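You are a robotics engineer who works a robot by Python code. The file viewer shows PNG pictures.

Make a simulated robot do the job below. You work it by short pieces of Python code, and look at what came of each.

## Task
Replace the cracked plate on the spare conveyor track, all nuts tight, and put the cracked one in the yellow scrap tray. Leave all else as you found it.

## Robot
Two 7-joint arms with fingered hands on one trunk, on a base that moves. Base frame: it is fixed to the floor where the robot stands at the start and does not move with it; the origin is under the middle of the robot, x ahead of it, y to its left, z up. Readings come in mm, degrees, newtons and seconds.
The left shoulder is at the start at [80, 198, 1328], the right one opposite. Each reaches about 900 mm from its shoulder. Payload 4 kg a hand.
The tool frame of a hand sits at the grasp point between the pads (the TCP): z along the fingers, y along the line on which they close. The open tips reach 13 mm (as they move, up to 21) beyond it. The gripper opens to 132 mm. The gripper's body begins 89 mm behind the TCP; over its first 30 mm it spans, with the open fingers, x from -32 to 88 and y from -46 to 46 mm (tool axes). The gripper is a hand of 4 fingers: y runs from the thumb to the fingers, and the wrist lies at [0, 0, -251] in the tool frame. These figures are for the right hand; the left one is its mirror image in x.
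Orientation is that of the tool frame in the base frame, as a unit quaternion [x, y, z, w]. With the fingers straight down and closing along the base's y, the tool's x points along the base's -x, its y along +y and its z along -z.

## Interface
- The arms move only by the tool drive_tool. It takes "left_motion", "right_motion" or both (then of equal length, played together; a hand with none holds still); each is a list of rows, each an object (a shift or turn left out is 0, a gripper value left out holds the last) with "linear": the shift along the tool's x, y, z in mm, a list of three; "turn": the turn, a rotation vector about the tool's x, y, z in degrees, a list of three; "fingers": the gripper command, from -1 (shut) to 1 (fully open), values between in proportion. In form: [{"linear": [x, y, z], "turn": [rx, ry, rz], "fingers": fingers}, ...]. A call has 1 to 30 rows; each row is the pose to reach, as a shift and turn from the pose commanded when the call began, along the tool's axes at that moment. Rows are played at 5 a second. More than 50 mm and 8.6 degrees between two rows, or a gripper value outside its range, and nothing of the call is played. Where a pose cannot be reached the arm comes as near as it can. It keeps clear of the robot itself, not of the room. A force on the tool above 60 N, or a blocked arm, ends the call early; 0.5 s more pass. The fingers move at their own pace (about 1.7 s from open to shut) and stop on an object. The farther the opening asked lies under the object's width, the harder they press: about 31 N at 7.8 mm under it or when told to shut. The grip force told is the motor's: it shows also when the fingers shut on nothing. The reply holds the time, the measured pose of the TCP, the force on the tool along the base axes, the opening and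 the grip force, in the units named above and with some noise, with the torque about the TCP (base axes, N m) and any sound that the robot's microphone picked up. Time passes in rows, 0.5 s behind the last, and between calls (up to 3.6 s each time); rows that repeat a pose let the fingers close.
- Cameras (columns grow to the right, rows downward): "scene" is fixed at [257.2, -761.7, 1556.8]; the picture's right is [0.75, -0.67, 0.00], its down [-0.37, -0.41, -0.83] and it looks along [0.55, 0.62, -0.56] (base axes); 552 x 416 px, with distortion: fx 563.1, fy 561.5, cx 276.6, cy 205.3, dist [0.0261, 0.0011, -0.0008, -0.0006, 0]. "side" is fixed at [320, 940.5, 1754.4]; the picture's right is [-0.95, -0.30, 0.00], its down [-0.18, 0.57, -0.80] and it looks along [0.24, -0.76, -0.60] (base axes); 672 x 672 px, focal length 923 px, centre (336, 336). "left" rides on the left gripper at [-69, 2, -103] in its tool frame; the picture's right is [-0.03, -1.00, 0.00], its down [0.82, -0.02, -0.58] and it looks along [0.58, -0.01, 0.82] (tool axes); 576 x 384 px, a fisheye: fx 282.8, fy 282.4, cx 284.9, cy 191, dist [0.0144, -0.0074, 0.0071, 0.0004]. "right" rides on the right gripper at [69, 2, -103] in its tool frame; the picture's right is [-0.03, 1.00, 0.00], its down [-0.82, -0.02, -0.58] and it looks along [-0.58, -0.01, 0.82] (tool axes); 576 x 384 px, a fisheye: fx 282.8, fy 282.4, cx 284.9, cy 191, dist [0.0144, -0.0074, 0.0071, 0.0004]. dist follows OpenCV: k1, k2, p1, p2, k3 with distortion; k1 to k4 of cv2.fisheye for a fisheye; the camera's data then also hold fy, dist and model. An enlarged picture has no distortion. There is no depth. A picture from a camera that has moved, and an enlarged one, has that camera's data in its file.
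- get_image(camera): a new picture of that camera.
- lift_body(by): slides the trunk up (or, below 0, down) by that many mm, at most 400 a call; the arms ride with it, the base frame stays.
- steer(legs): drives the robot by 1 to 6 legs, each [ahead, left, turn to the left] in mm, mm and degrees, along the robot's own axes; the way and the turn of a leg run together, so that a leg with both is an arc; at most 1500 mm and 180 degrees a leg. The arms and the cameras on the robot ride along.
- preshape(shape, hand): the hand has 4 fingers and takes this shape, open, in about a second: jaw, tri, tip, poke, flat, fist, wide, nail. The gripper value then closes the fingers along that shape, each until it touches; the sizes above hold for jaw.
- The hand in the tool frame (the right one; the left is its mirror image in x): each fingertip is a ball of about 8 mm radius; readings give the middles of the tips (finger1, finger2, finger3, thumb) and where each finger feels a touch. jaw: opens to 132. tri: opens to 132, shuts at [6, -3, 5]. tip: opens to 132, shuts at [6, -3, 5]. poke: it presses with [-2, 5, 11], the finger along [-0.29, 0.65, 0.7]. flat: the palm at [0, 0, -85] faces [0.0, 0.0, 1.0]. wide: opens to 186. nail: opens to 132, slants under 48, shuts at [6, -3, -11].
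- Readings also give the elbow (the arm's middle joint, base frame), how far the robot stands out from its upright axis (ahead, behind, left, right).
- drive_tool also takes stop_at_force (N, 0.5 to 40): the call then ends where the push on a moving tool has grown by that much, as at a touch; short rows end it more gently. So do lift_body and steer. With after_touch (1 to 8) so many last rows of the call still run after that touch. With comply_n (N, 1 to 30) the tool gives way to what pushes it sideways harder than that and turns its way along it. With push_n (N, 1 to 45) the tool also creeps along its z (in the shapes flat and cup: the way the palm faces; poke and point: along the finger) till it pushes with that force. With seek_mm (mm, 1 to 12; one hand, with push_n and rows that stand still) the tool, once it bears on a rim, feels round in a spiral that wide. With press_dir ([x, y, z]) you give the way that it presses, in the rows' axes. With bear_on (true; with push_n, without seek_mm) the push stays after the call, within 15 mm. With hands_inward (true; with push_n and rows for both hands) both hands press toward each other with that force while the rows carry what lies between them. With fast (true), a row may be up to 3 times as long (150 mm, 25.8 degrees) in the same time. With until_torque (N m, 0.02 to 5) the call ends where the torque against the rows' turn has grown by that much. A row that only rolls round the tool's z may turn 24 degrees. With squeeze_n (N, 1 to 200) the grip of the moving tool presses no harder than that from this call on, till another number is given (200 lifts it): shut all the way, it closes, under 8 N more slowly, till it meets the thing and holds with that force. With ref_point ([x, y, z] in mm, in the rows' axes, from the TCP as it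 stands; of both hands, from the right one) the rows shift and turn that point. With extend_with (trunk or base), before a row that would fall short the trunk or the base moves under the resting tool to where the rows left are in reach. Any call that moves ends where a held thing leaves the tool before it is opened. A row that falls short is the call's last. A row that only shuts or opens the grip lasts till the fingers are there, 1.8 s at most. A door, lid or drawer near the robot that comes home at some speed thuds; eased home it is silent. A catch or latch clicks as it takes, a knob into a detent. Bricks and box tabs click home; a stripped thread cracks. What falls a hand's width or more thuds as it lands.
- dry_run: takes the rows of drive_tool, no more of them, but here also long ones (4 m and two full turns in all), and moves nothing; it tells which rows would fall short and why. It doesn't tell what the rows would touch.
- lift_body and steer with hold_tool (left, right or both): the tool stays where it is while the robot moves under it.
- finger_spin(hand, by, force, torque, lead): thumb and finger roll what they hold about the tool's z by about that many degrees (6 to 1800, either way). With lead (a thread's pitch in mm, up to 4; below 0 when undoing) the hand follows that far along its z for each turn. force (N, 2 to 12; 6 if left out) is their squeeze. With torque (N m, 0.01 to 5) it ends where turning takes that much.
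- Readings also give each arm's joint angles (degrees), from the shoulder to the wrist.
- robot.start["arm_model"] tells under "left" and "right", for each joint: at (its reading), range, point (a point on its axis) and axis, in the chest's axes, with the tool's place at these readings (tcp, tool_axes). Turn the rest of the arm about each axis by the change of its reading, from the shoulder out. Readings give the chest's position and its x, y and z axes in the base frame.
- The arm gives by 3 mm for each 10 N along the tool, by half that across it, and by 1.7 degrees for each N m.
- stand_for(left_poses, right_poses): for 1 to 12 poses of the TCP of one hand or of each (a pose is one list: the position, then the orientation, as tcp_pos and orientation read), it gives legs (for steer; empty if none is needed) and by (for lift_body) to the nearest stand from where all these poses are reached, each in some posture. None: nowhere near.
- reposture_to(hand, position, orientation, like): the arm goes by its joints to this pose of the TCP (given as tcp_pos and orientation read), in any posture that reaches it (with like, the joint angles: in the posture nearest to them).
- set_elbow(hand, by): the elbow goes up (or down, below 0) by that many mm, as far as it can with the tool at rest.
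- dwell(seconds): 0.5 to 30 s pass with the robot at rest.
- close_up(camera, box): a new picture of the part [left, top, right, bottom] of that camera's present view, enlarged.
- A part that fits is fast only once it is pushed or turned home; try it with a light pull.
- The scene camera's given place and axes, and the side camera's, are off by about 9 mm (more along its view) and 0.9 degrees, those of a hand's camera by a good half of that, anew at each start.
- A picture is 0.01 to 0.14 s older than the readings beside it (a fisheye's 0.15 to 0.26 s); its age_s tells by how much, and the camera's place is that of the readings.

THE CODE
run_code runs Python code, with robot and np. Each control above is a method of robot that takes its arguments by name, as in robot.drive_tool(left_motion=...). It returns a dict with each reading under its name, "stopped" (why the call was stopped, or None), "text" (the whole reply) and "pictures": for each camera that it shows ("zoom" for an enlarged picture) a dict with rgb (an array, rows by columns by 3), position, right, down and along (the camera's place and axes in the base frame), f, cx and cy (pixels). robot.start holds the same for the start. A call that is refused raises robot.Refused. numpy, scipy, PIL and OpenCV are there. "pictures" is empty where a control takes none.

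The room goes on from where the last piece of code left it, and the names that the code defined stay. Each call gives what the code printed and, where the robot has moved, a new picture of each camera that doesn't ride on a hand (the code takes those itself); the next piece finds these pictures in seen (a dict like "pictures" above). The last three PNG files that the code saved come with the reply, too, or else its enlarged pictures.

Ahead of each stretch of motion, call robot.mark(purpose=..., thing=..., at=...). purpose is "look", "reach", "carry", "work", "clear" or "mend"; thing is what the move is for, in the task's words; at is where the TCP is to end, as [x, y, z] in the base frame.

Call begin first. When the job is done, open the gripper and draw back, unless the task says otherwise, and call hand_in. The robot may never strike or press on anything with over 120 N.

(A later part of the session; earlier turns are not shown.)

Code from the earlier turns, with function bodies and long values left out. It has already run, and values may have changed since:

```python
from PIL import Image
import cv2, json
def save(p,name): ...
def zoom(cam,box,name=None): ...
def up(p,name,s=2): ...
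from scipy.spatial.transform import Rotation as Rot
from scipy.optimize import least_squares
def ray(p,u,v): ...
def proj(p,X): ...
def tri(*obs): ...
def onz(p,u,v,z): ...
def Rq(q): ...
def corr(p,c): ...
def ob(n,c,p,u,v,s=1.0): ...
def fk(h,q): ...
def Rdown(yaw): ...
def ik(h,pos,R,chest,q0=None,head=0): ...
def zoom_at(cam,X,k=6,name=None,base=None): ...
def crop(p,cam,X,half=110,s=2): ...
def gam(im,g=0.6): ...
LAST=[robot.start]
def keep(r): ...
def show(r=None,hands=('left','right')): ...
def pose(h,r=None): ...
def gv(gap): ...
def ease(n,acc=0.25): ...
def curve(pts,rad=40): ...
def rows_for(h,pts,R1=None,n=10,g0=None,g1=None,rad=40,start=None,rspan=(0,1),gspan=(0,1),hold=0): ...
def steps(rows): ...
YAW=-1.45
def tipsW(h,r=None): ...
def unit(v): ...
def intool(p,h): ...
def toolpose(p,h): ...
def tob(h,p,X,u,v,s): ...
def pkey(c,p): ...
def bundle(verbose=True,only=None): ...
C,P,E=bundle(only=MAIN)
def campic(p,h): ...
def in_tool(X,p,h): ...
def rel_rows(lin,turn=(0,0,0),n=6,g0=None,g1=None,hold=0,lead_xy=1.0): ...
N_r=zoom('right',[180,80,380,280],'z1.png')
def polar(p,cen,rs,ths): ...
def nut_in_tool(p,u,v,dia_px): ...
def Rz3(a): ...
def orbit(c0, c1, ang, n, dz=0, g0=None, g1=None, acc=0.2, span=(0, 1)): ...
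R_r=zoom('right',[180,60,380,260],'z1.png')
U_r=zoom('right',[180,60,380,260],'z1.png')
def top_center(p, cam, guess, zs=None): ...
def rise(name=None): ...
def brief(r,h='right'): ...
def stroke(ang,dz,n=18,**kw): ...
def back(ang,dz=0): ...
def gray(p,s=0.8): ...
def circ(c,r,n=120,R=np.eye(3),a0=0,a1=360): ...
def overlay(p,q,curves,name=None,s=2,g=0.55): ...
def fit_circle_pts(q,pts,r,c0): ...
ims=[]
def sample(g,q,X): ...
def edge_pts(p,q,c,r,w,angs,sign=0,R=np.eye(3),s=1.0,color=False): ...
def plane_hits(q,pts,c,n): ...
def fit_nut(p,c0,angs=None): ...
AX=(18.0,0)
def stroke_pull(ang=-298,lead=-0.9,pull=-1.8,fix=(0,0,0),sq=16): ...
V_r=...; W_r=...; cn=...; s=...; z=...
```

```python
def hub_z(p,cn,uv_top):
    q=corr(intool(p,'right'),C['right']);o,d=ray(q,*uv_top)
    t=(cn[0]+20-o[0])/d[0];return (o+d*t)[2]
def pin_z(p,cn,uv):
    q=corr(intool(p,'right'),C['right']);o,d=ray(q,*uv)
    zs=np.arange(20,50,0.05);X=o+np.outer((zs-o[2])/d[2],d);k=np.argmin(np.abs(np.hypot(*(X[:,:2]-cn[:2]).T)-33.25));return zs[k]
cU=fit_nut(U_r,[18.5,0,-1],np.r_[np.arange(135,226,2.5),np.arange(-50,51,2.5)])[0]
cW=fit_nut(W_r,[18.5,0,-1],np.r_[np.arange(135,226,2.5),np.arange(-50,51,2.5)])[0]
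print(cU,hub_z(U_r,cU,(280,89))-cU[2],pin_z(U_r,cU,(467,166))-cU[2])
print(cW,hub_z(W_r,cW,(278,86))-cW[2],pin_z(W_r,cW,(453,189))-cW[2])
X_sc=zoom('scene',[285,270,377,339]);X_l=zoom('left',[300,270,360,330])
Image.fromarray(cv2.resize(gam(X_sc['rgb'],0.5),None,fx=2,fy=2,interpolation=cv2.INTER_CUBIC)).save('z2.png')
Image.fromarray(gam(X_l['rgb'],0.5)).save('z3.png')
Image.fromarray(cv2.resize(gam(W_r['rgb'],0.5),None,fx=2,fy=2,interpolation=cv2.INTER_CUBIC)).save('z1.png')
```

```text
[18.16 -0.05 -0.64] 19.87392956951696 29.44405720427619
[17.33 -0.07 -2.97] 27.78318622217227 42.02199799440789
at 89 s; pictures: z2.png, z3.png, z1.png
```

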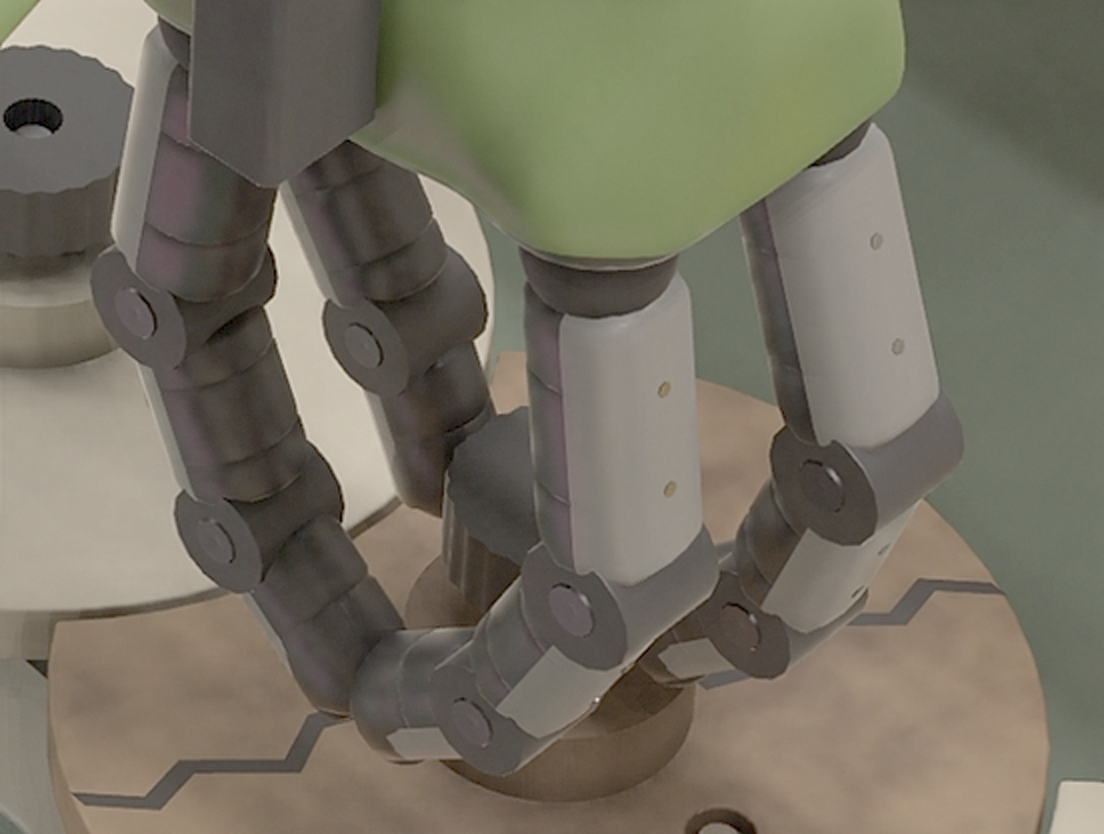

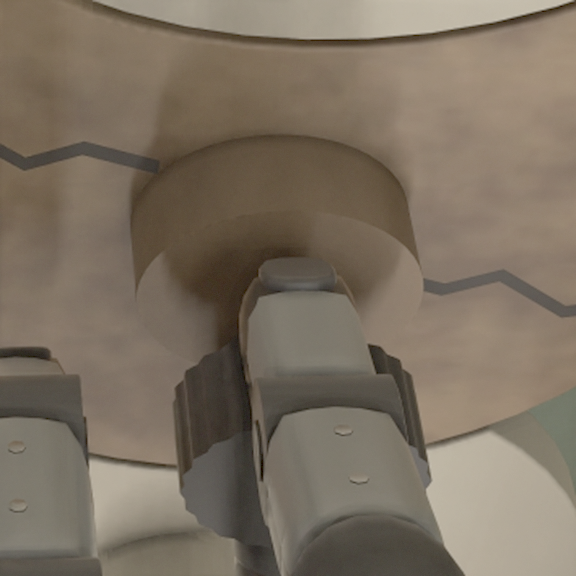

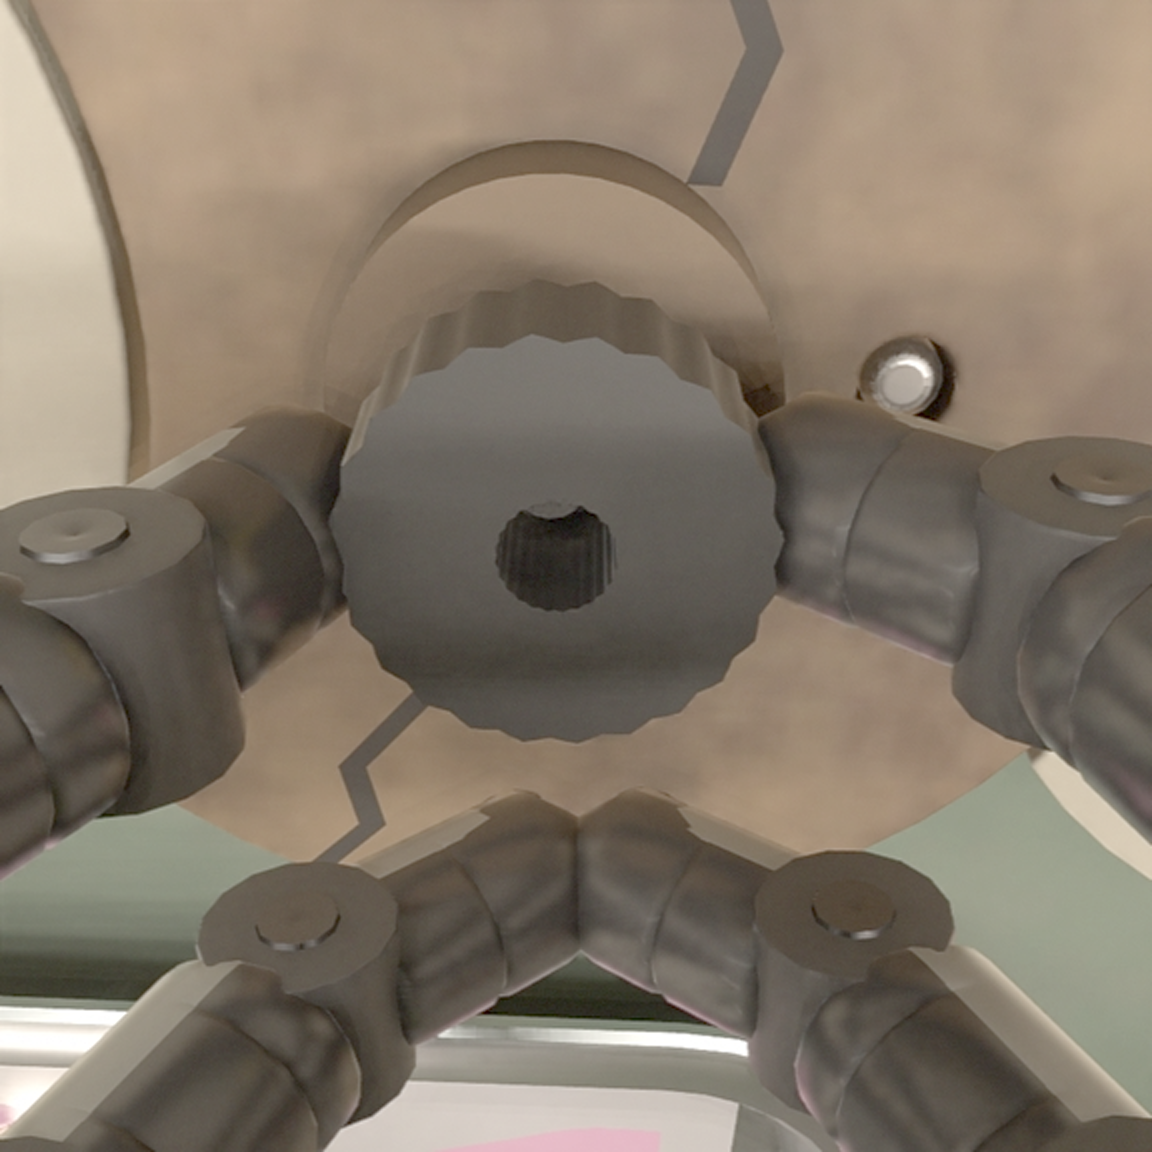

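```python
NUT_OFF=dict(r=LAST[0],pic=W_r,c=cW)
robot.mark(purpose='carry',thing='nut of the cracked plate',at=[734,-350,957])
r=keep(robot.drive_tool(right_motion=rel_rows([0,0,-22],n=5),stop_at_force=7));show()
HELD=np.r_[np.arange(135,226,2.5),np.arange(-50,51,2.5)]
Y_r=zoom('right',[160,10,400,250],'z1.png');print(fit_nut(Y_r,cW,HELD))
Y_l=zoom('left',[290,265,375,350]);Image.fromarray(gam(Y_l['rgb'],0.5)).save('z3.png')
Y_sc=zoom('scene',[285,280,377,349],'z2.png')
```

```text
t 91.0 stopped None base [166.5, -238.1, -0.2] chest [169.5, -239.7, 1275.4]
  left [703.5, -140.3, 989.1] rpy [-0.08 -0.08 88.7 ] F [0.2, -0.1, -0.1] T [0.0, -0.01, -0.01] gap 69.5 grip 0.0
    q [-11.8, 2.1, 83.7, 32.3, 106.1, 163.5, -63.0] elbow [419.1, -81.9, 1132.1] tips [[-17.9, 43.3, 4.4], [17.3, 43.4, 4.2], [18.6, -43.3, 5.5], [-18.5, -43.0, 4.3]]
  right [734.1, -350.2, 958.7] rpy [   0.      0.11 -176.91] F [-0.1, 0.2, 0.3] T [0.01, 0.0, 0.0] gap 14.7 grip 16.1
    q [-10.6, 8.8, 85.7, 12.1, 129.5, 135.2, -133.4] elbow [434.6, -404.6, 1157.1] tips [[18.5, 19.8, 5.7], [-18.5, 6.3, 4.1], [-17.7, -3.9, 3.6], [17.8, -19.9, 4.6]]
  extra {'right_touch': [[19.5, 15.3, 5.2], None, None, [18.1, -14.6, 4.2]], "right joints allow a turn about the tool's z of": [330.0, -40.0]}
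(array([17.79,  0.01, -3.74]), 0.15)
at 91 s; pictures: scene, side, z1.png, z3.png, z2.png
```

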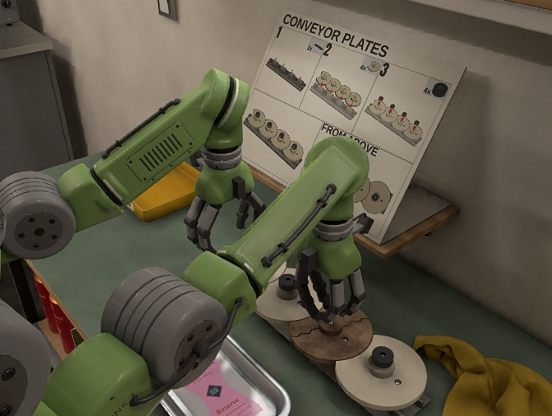

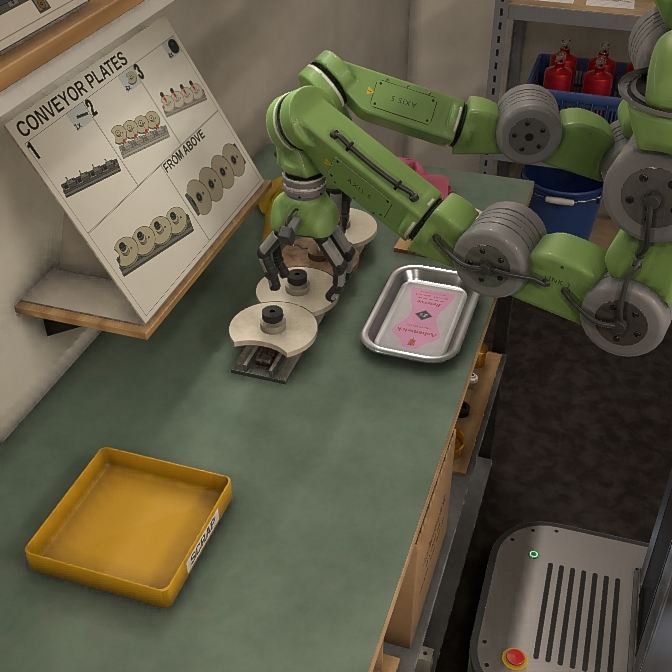

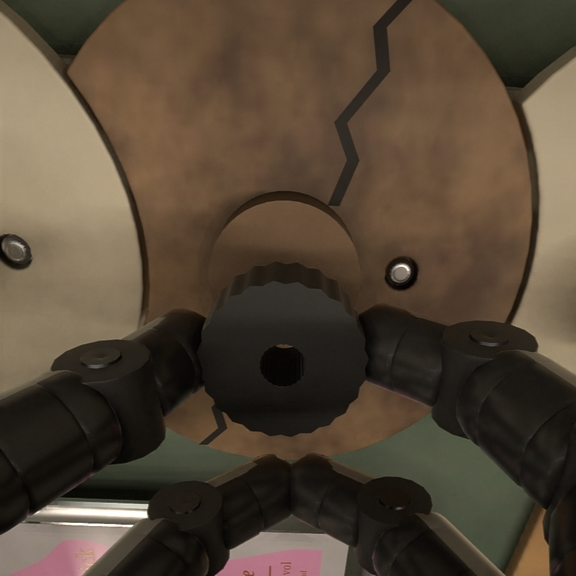

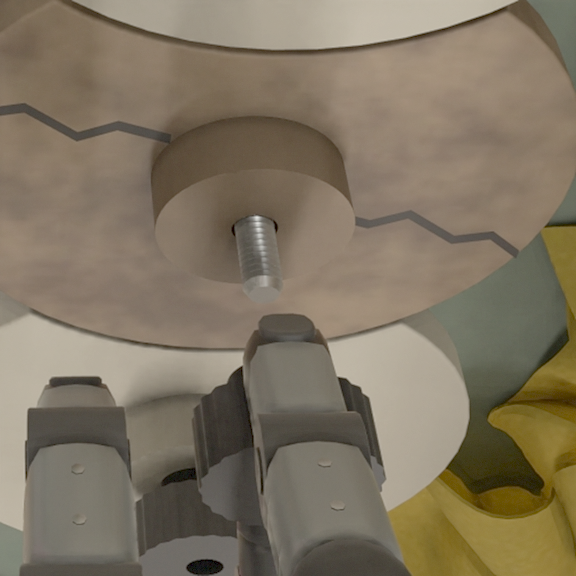

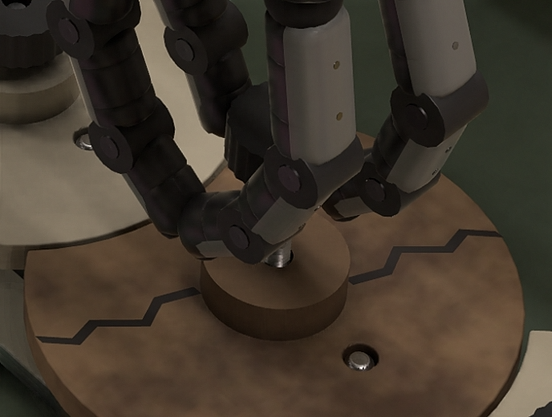

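```python
NUT_UP=dict(r=LAST[0],pic=Y_r)
N=20
rr=rows_for('right',[[728,-375,978],[690,-620,975],[530,-762,962]],Rdown(138),n=N,rad=160)
rl=rows_for('left',[[753.4,-350,952]],Rdown(90+YAW),n=N-5,g0=gv(70),g1=gv(52))
rl=[{'linear':[0,0,0],'turn':[0,0,0],'fingers':gv(70)}]*5+rl
print(steps(rr),steps(rl))
print(robot.dry_run(left_motion=rl,right_motion=rr)['text'])
ch=np.array([169,-240,1275.])
print(ik('right',[530,-762,962],Rdown(138),ch,LAST[0]['right_joint angles']))
print(ik('left',[558,-561,893],Rdown(87),ch,LAST[0]['left_joint angles']))
print(ik('left',[795,252,885],Rdown(88),ch,LAST[0]['left_joint angles']))
```

```text
(np.float64(30.7), np.float64(2.9)) (np.float64(18.5), np.float64(0.0))
every row is in reach
left fingertips at the last pose, as now bent (base frame): [[710.0, -331.0, 949.0], [709.0, -367.0, 949.0], [795.0, -369.0, 949.0], [796.0, -333.0, 949.0]]
right fingertips at the last pose, as now bent (base frame): [[530.0, -789.0, 956.0], [512.0, -755.0, 957.0], [519.0, -748.0, 957.0], [556.0, -760.0, 956.0]]
(array([  49.01,  -11.85,   95.  ,   29.8 ,  119.11,  148.83, -157.87]), 0.0, array([ 336.7 , -539.47, 1127.12]), 436)
(array([-59.11,  49.73,  20.66,  26.21, 139.56, 119.27,  15.64]), 0.0, array([ 400.28, -297.42, 1144.55]), 620)
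(array([ 28.16,  60.22,  10.68,  19.3 , 144.45, 109.83, -65.61]), 0.0, array([ 525.82,  107.97, 1171.03]), 637)
at 91 s; pictures: scene, side
```

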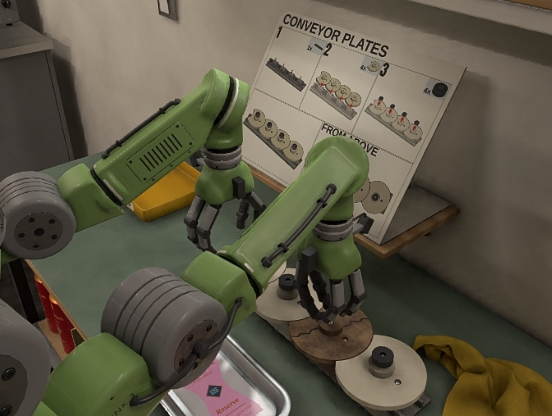

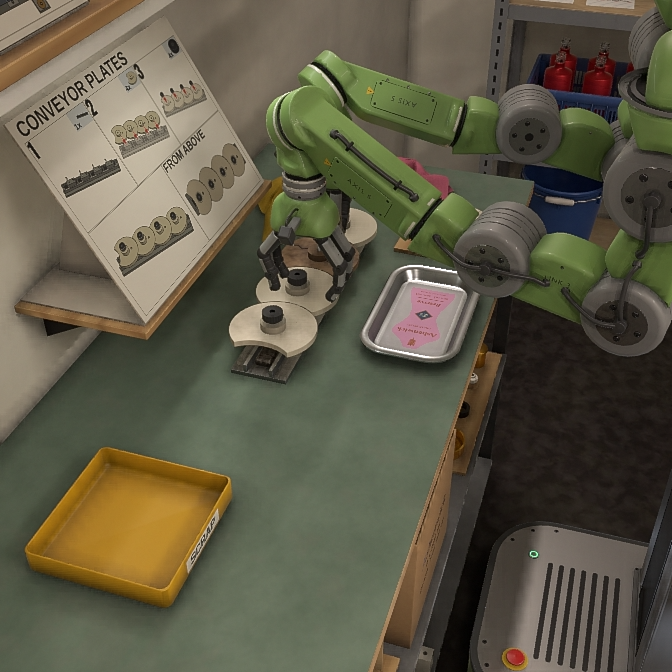

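```python
rr=rows_for('right',[[728,-375,978],[690,-620,975],[533,-764,962]],Rdown(128),n=N,rad=160)
robot.mark(purpose='reach',thing='cracked plate',at=[753.4,-350,911])
r=keep(robot.drive_tool(left_motion=rl,right_motion=rr));show()
Z_r=zoom('right',[160,10,400,250],'z2.png');print(fit_nut(Z_r,cW,HELD))
A_l=zoom('left',[135,0,435,300],'z1.png')
A2_sc=zoom('scene',[285,280,377,349],'z3.png')
```

```text
t 93.8 stopped stopped in row 12 (right hand): the held thing left the tool; the commanded pose is now the measured one base [166.5, -238.1, -0.2] chest [169.9, -239.8, 1281.4]
  left [719.5, -205.0, 977.9] rpy [ 0.16 -0.16 88.7 ] F [-0.2, -0.4, 0.1] T [-0.05, 0.01, 0.0] gap 62.1 grip 0.0
    q [-18.8, 11.9, 70.8, 32.6, 113.6, 155.1, -48.4] elbow [441.2, -110.5, 1132.9] tips [[-17.7, 39.6, 4.8], [17.8, 38.3, 4.7], [17.5, -38.5, 4.8], [-17.9, -38.9, 5.7]]
  right [681.4, -591.9, 973.1] rpy [  0.03  -0.11 154.46] F [0.5, 1.0, 0.9] T [-0.03, -0.04, 0.01] gap 1.2 grip 0.0
    q [19.0, -1.6, 95.9, 14.0, 126.9, 138.7, -136.9] elbow [393.9, -490.3, 1164.1] tips [[17.3, 9.0, 4.6], [-17.9, 6.9, 6.5], [-18.0, -7.8, 5.9], [17.5, -10.0, 5.1]]
  extra {"left joints allow a turn about the tool's z of": [140.0, -220.0], "right joints allow a turn about the tool's z of": [330.0, -30.0], 'heard': 'thud', 'stopped in row 12 (right hand)': 'the held thing left the tool; the commanded pose is now the measured one'}
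(array([18.97, -1.43, -3.27]), 0.51)
at 94 s; pictures: scene, side, z2.png, z1.png, z3.png
```

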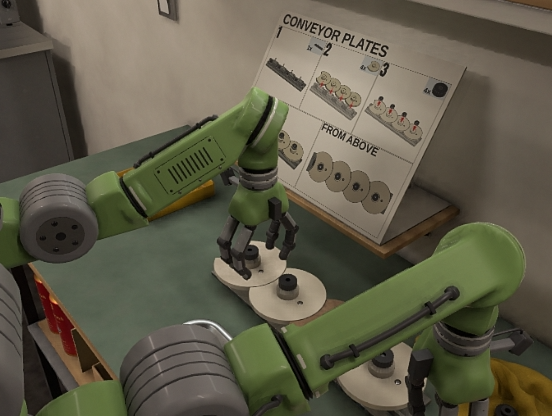

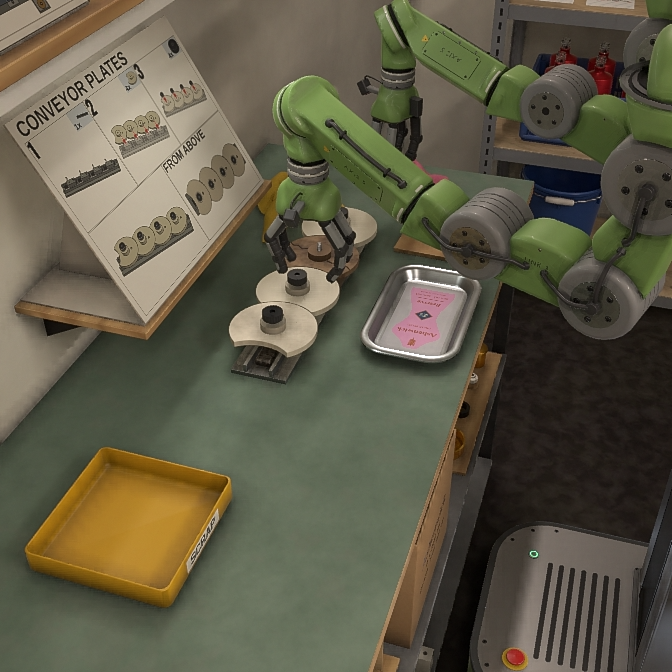

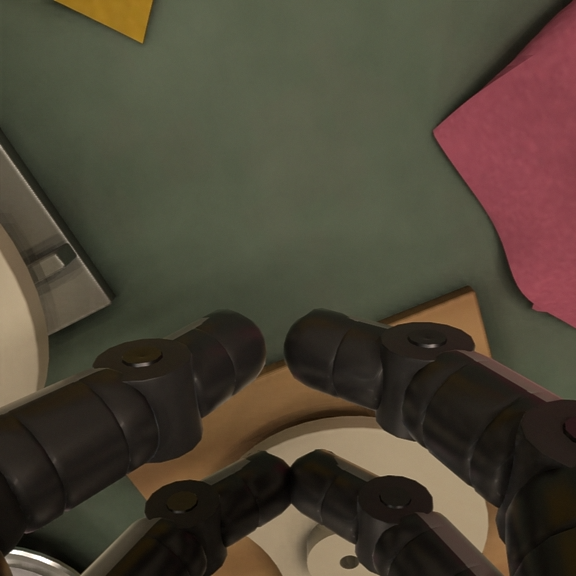

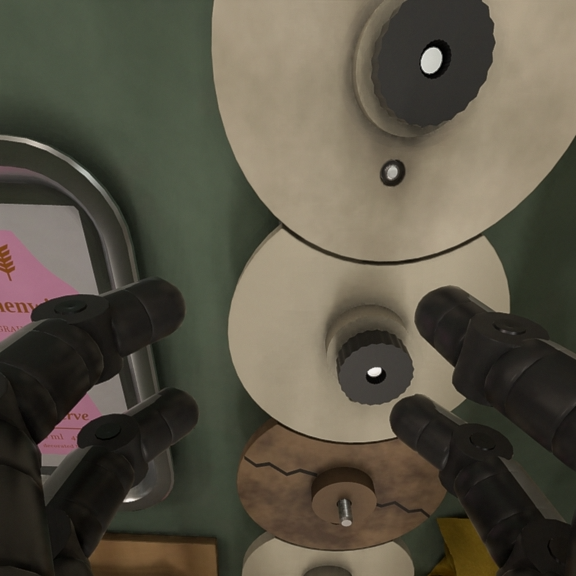

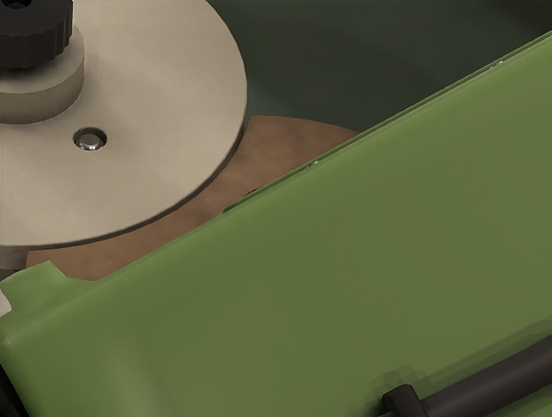

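```python
pl3=robot.get_image(camera='left')['pictures']['left']
pr3=robot.get_image(camera='right')['pictures']['right']
up(pl3,'l.png');up(pr3,'r.png')
zoom('side',[240,120,540,420],'z1.png');
```

```text
at 94 s; pictures: l.png, r.png, z1.png
```

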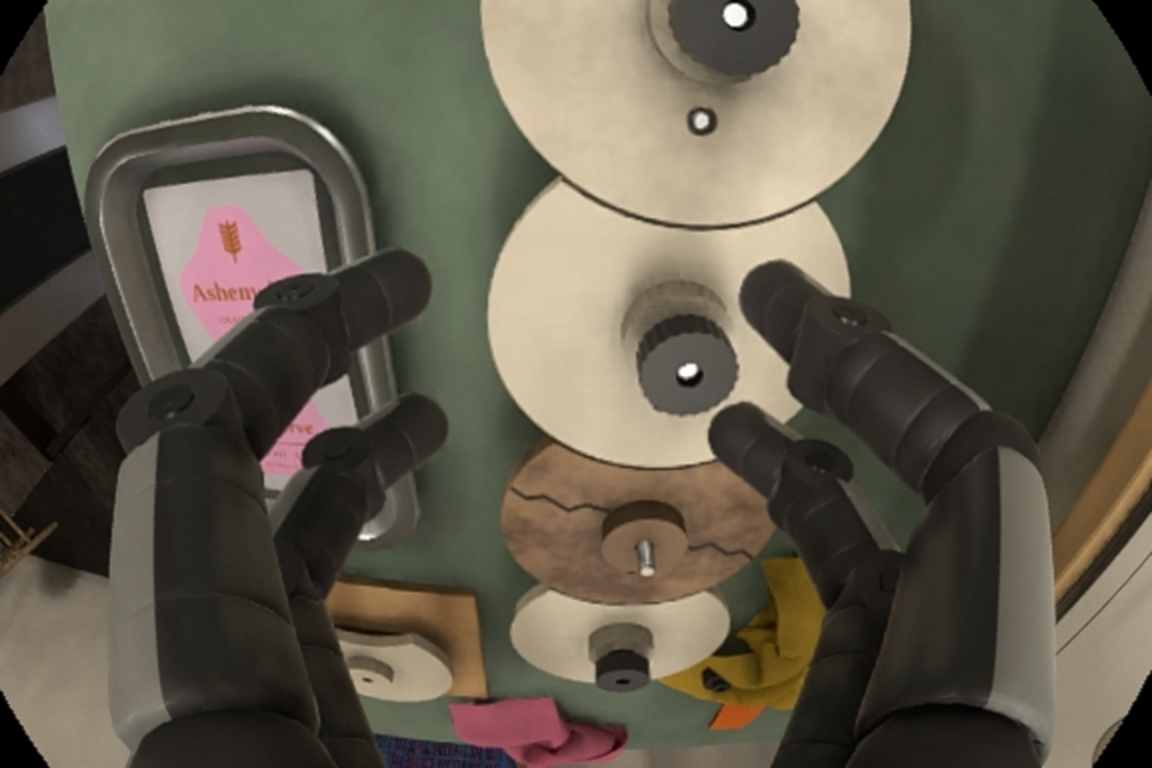

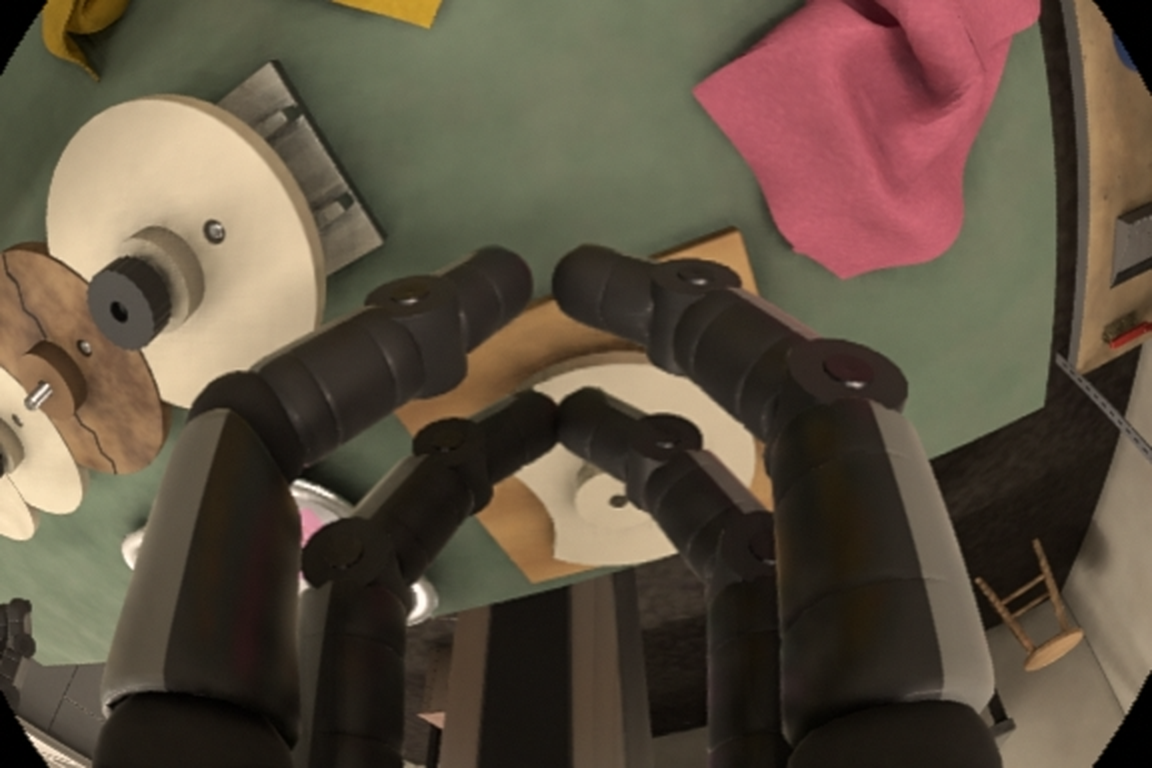

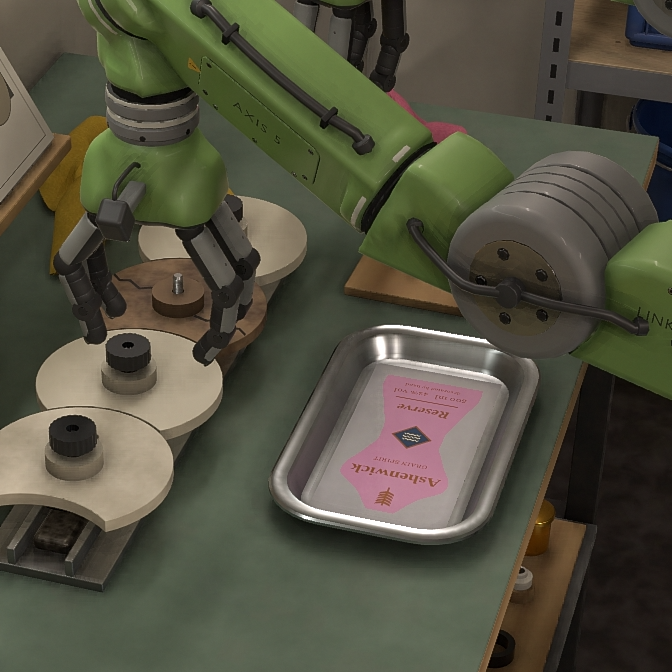

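```python
B_l=zoom('left',[325,310,389,374]);Image.fromarray(gam(B_l['rgb'],0.55)).save('z1.png')
B2_sc=zoom('scene',[432,326,552,416]);Image.fromarray(gam(B2_sc['rgb'],0.6)).save('z2.png')
B2_r=zoom('right',[60,0,260,60]);Image.fromarray(gam(B2_r['rgb'],0.6)).save('z3.png')
for z in (855,865,875,885): print(onz(campic(pl3,'left'),358,341,z))
```

```text
[ 852.08 -623.31  855.  ]
[ 845.99 -601.    865.  ]
[ 839.9  -578.69  875.  ]
[ 833.81 -556.38  885.  ]
at 94 s; pictures: z1.png, z2.png, z3.png
```

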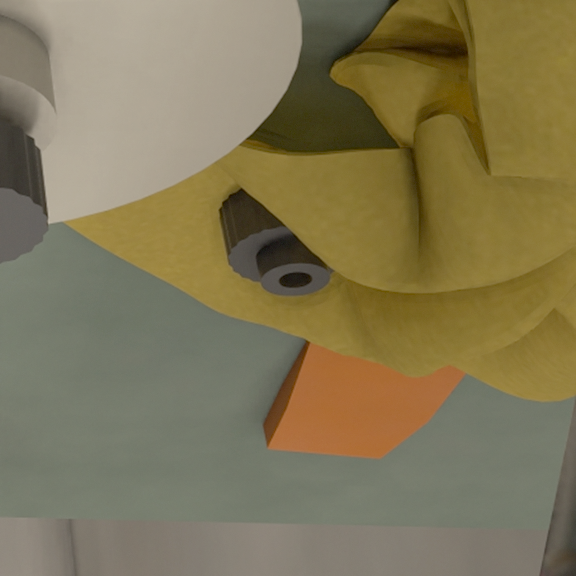

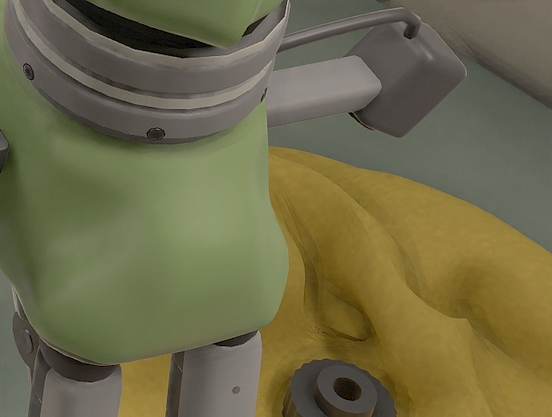

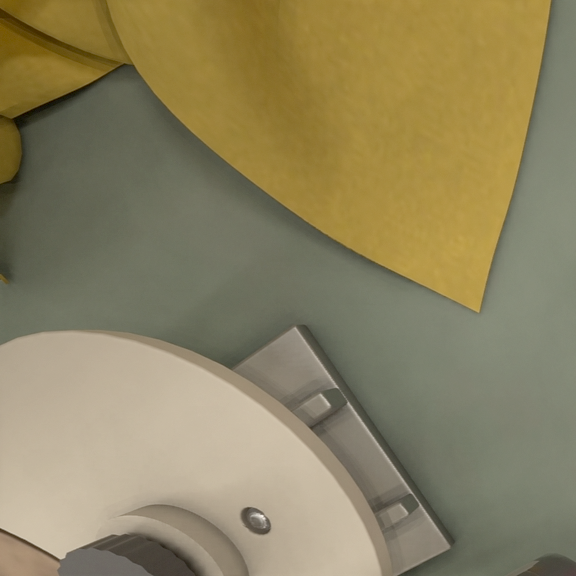

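```python
NUTC=tri((campic(B_l,'left'),295,279.5),(corr(B2_sc,C['scene']),347,389));print('nut collar',NUTC)
rr=rows_for('right',[[559,-561,936]],Rdown(90-3.3),n=14,g0=1,g1=gv(52))
rl=rows_for('left',[[753.4,-350,953]],Rdown(90+YAW),n=14,g0=gv(62),g1=gv(52))
print(steps(rr),steps(rl))
d=robot.dry_run(left_motion=rl,right_motion=rr)['text'];print(d)
if 'short' not in d:
    robot.mark(purpose='reach',thing='cracked plate and spare plate',at=[753.4,-350,953])
    keep(robot.preshape(shape='jaw',hand='right'))
    r=keep(robot.drive_tool(left_motion=rl,right_motion=rr,squeeze_n=200));show()
    A_l=zoom('left',[135,0,435,300],'z1.png')
    A_r2=zoom('right',[135,0,435,300],'z2.png')
```

```text
nut collar (array([ 855.01, -615.75,  866.19]), [0.8, 0.8])
(np.float64(11.9), np.float64(6.2)) (np.float64(13.7), np.float64(0.0))
every row is in reach
left fingertips at the last pose, as now bent (base frame): [[715.0, -331.0, 948.0], [714.0, -367.0, 948.0], [792.0, -369.0, 949.0], [792.0, -333.0, 949.0]]
right fingertips at the last pose, as now bent (base frame): [[550.0, -578.0, 930.0], [554.0, -542.0, 929.0], [568.0, -543.0, 929.0], [569.0, -579.0, 930.0]]
t 98.7 stopped None base [166.5, -238.1, -0.2] chest [167.9, -241.1, 1276.3]
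  left [752.3, -351.5, 952.7] rpy [ 0.08 -0.24 88.62] F [0.7, -0.4, 0.7] T [0.01, 0.0, -0.02] gap 52.5 grip 0.0
    q [-31.1, 43.2, 35.2, 27.8, 129.6, 134.8, -20.2] elbow [490.8, -194.0, 1153.4] tips [[-17.8, 33.5, 4.7], [18.0, 33.9, 4.8], [18.4, -34.1, 5.1], [-17.9, -33.9, 4.7]]
  right [559.7, -560.8, 934.7] rpy [-0.08  0.08 86.92] F [-0.2, -0.4, -0.6] T [0.03, -0.01, 0.02] gap 51.9 grip 0.1
    q [20.8, -40.1, 93.8, 63.9, 108.3, 161.1, -89.9] elbow [289.0, -455.7, 1075.3] tips [[18.4, 34.2, 4.6], [-17.7, 34.1, 5.3], [-17.6, -34.1, 4.9], [18.4, -34.0, 4.9]]
  extra {"left joints allow a turn about the tool's z of": [160.0, -200.0], "right joints allow a turn about the tool's z of": [260.0, -80.0]}
at 99 s; pictures: scene, side, z1.png, z2.png
```

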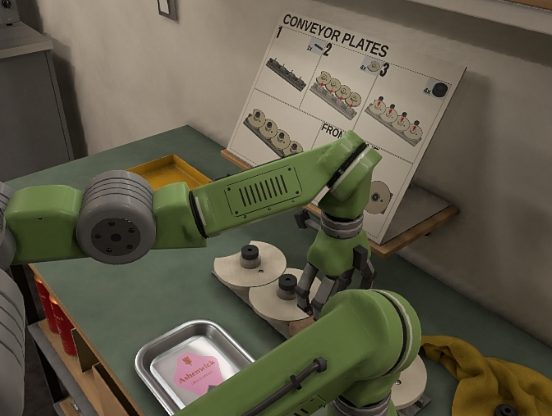

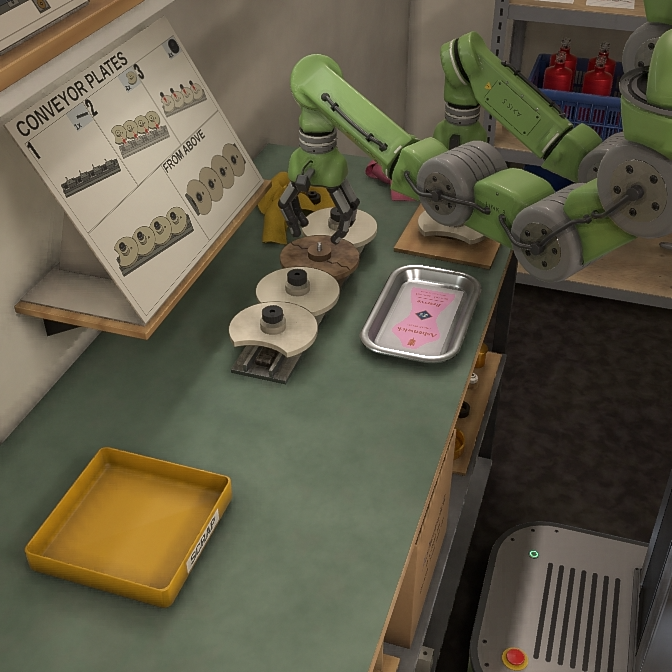

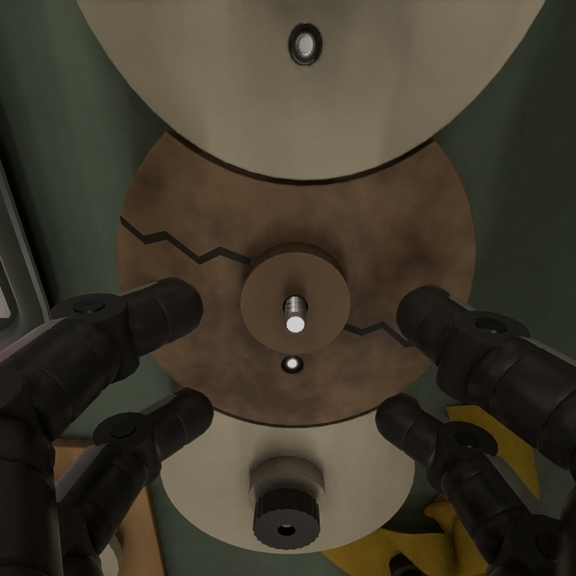

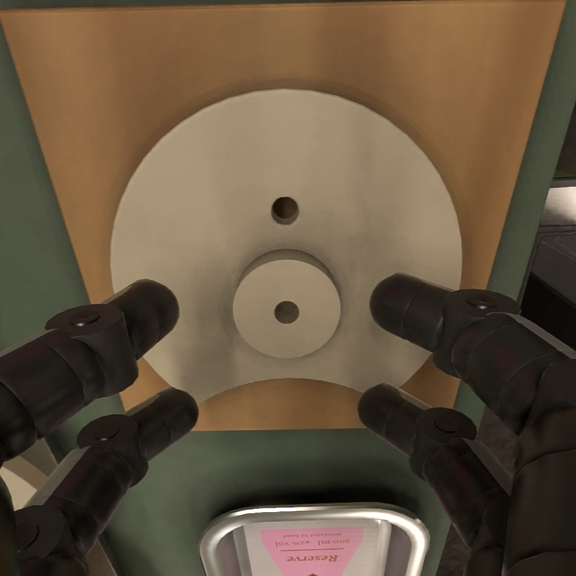

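```python
RP,RH,HH,PIN,PITCH=67.2,20.0,12.5,33.25,108.2
def plate_R(x): # plate axes (z up, y to the notch) in the frame of the fit
    return x
def fit_plate(p,q,c0,R0,parts,free_tilt=False,name=None,ws=(4,2,1.0)):
    c=np.array(c0,float);R=R0.copy()
    for w in ws:
        data=[]
        for nm,cc,r,angs in parts:
            pts,stg=edge_pts(p,q,c+R@np.array(cc,float),r,min(w,r*0.45),np.array(angs,float),R=R)
            H,W=p['rgb'].shape[:2];ok=(pts[:,0]>3)&(pts[:,0]<W-4)&(pts[:,1]>3)&(pts[:,1]<H-4);pts=pts[ok]
            if len(pts): data.append((nm,np.array(cc,float),r,np.array([ray(q,float(u),float(v))[1] for u,v in pts]),pts))
        o=q['position']
        def res(x,split=False):
            Rx=R@Rot.from_rotvec(np.radians([x[4],x[5],x[3]])).as_matrix();out=[]
            for nm,cc,r,D,_ in data:
                cw=x[:3]+Rx@cc;n=Rx[:,2]
                X=o+D*(((cw-o)@n)/(D@n))[:,None];out.append(np.linalg.norm(X-cw,axis=1)-r)
            if split: return out
            return np.concatenate(out+[x[4:6]*(0.03 if free_tilt else 50)])
        s=least_squares(res,np.r_[c,0,0,0],loss='cauchy',f_scale=0.25*w)
        c=s.x[:3];rs_=res(s.x,True);R=R@Rot.from_rotvec(np.radians([s.x[4],s.x[5],s.x[3]])).as_matrix()
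    info={d[0]:(round(float(np.median(x)),2),round(float(np.median(np.abs(x-np.median(x)))),2)) for d,x in zip(data,rs_)}
    if name:
        im=overlay(p,q,[(circ(c+R@np.array(cc,float),r,int(r*3)+10,R),(255,0,0)) for nm,cc,r,a in parts])
        for d in data:
            for u,v in d[4]: cv2.circle(im,(int(u*2+.5),int(v*2+.5)),2,(0,255,0),-1)
        Image.fromarray(im).save(name)
    return c,R,info
A=lambda *rg:np.concatenate([np.arange(a,b+.1,s) for a,b,s in rg])
Rplate=Rz3(YAW)
def tool_guess(h,p,cw,Rw):
    t,R=toolpose(p,h);return R.T@(np.array(cw)-t),R.T@Rw
def qt(p,h): return corr(intool(p,h),C[h])
def report(c,R,p,h):
    t,Rt=toolpose(p,h);Rw=Rt@R
    print(' in tool',c,' world',t+Rt@c,'rpy',Rot.from_matrix(Rw).as_euler('xyz',degrees=True))
partsL=[('rim',[0,0,0],RP,A((5,48,3),(132,185,3),(240,300,3))),('hub',[0,0,HH],RH,A((150,390,6))),('pin',[0,-PIN,0],4.5,A((0,345,15)))]
c0,R0=tool_guess('left',A_l,[753.4,-350.1,898.4],Rplate)
cL,RL,info=fit_plate(A_l,qt(A_l,'left'),c0,R0,partsL,name='z1.png');print(info);report(cL,RL,A_l,'left')
partsR=[('rim',[0,0,0],RP,A((178,362,3))),('hub',[0,0,HH],RH,A((0,354,6))),('bore',[0,0,HH],4.5,A((0,345,15))),('pin',[0,-PIN,0],4.5,A((0,345,15))),('notch',[0,PITCH,0],69.5,A((240,300,3)))]
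c0,R0=tool_guess('right',A_r2,[557.85,-561.4,880.4],Rz3(-3.3))
cR,RR,info=fit_plate(A_r2,qt(A_r2,'right'),c0,R0,partsR,name='z2.png');print(info);report(cR,RR,A_r2,'right')
```

```text
{'rim': (0.04, 0.16), 'hub': (-0.6, 0.43), 'pin': (-0.64, 0.46)}
 in tool [-2.69  0.61 51.92]  world [ 753.15 -347.81  900.81] rpy [-0.01 -0.   -1.1 ]
{'rim': (0.06, 0.06), 'hub': (-0.12, 0.08), 'bore': (0.07, 0.09), 'pin': (0.06, 0.52), 'notch': (0.37, 0.12)}
 in tool [-1.43  3.13 52.99]  world [ 557.81 -561.32  881.64] rpy [-0.01 -0.   -3.48]
at 99 s; pictures: z1.png, z2.png
```

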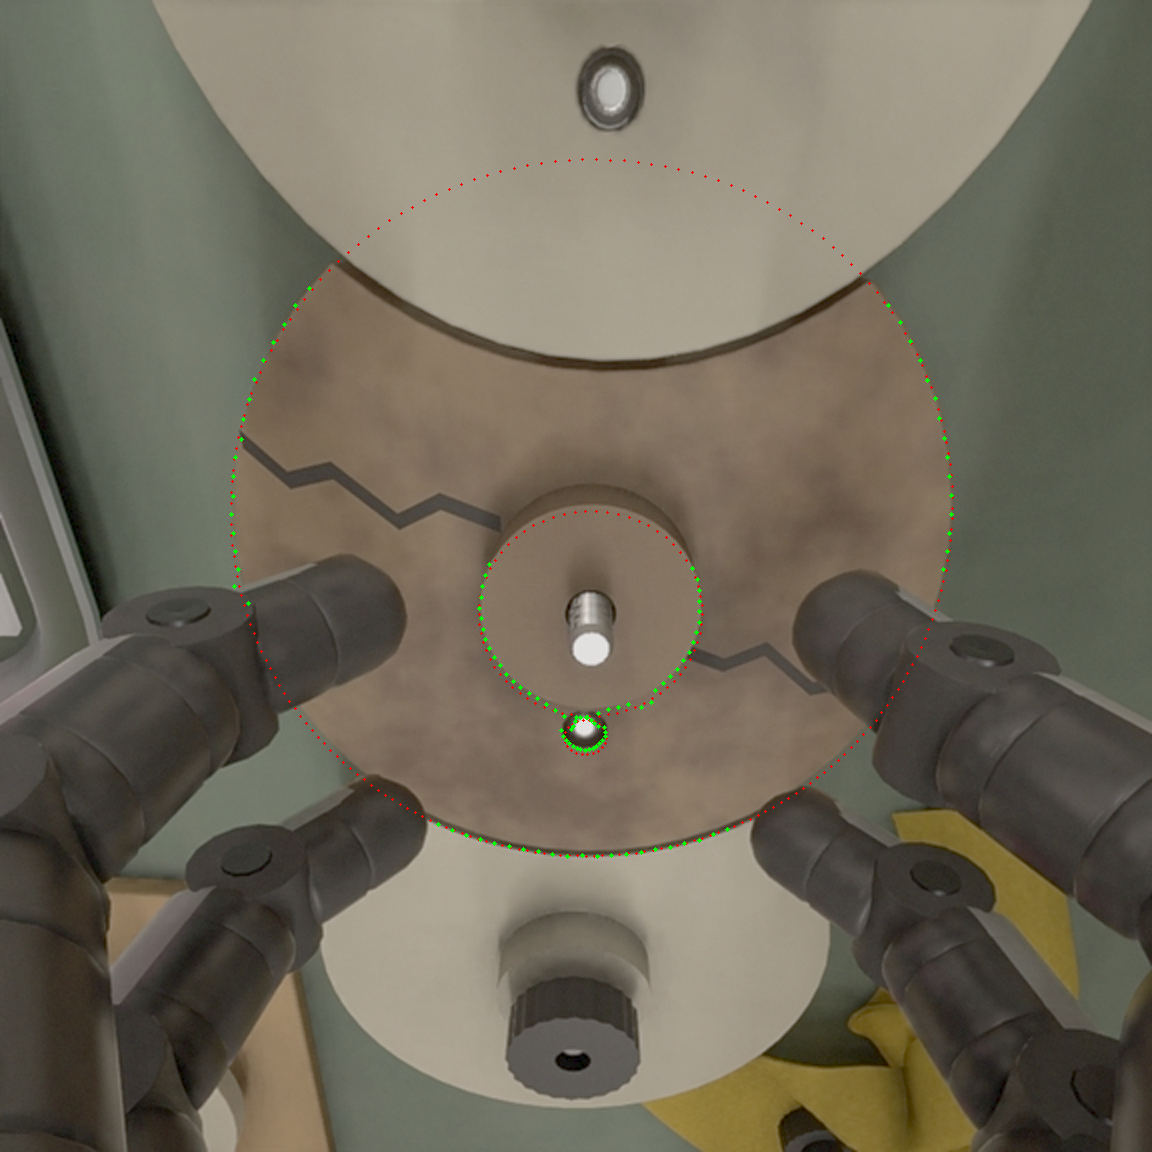

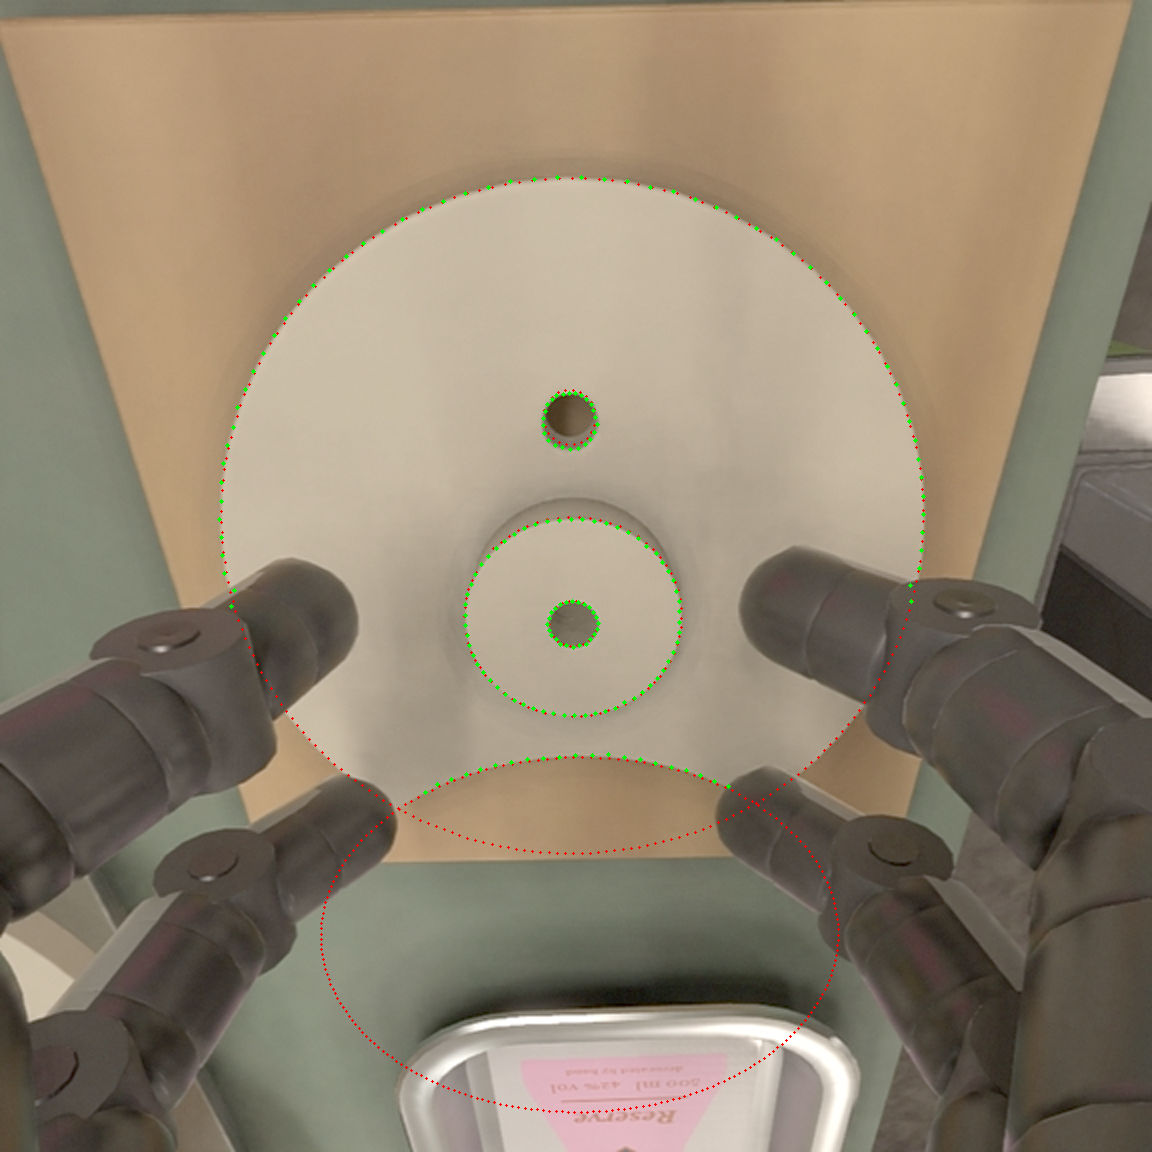

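```python
PIN=32.7
partsL=[('rim',[0,0,0],RP,A((5,48,2),(132,185,2))),('hub',[0,0,HH],RH,A((0,354,5))),('notch',[0,PITCH,0],69.7,A((240,300,4)))]
c0,R0=tool_guess('left',A_l,[753.4,-350.1,898.4],Rplate)
cL,RL,info=fit_plate(A_l,qt(A_l,'left'),c0,R0,partsL[:2],name='z1.png',ws=(2,1.2,0.8));print(info);report(cL,RL,A_l,'left')
print(toolpose(A_l,'left')[0],toolpose(A_r2,'right')[0])
```

```text
{'rim': (0.06, 0.08), 'hub': (-0.14, 0.06)}
 in tool [-3.42  0.63 53.56]  world [ 753.15 -347.07  899.17] rpy [ 0.   -0.    4.94]
[ 753.69 -350.65  952.72] [ 560.78 -562.71  934.63]
at 99 s; pictures: z1.png
```

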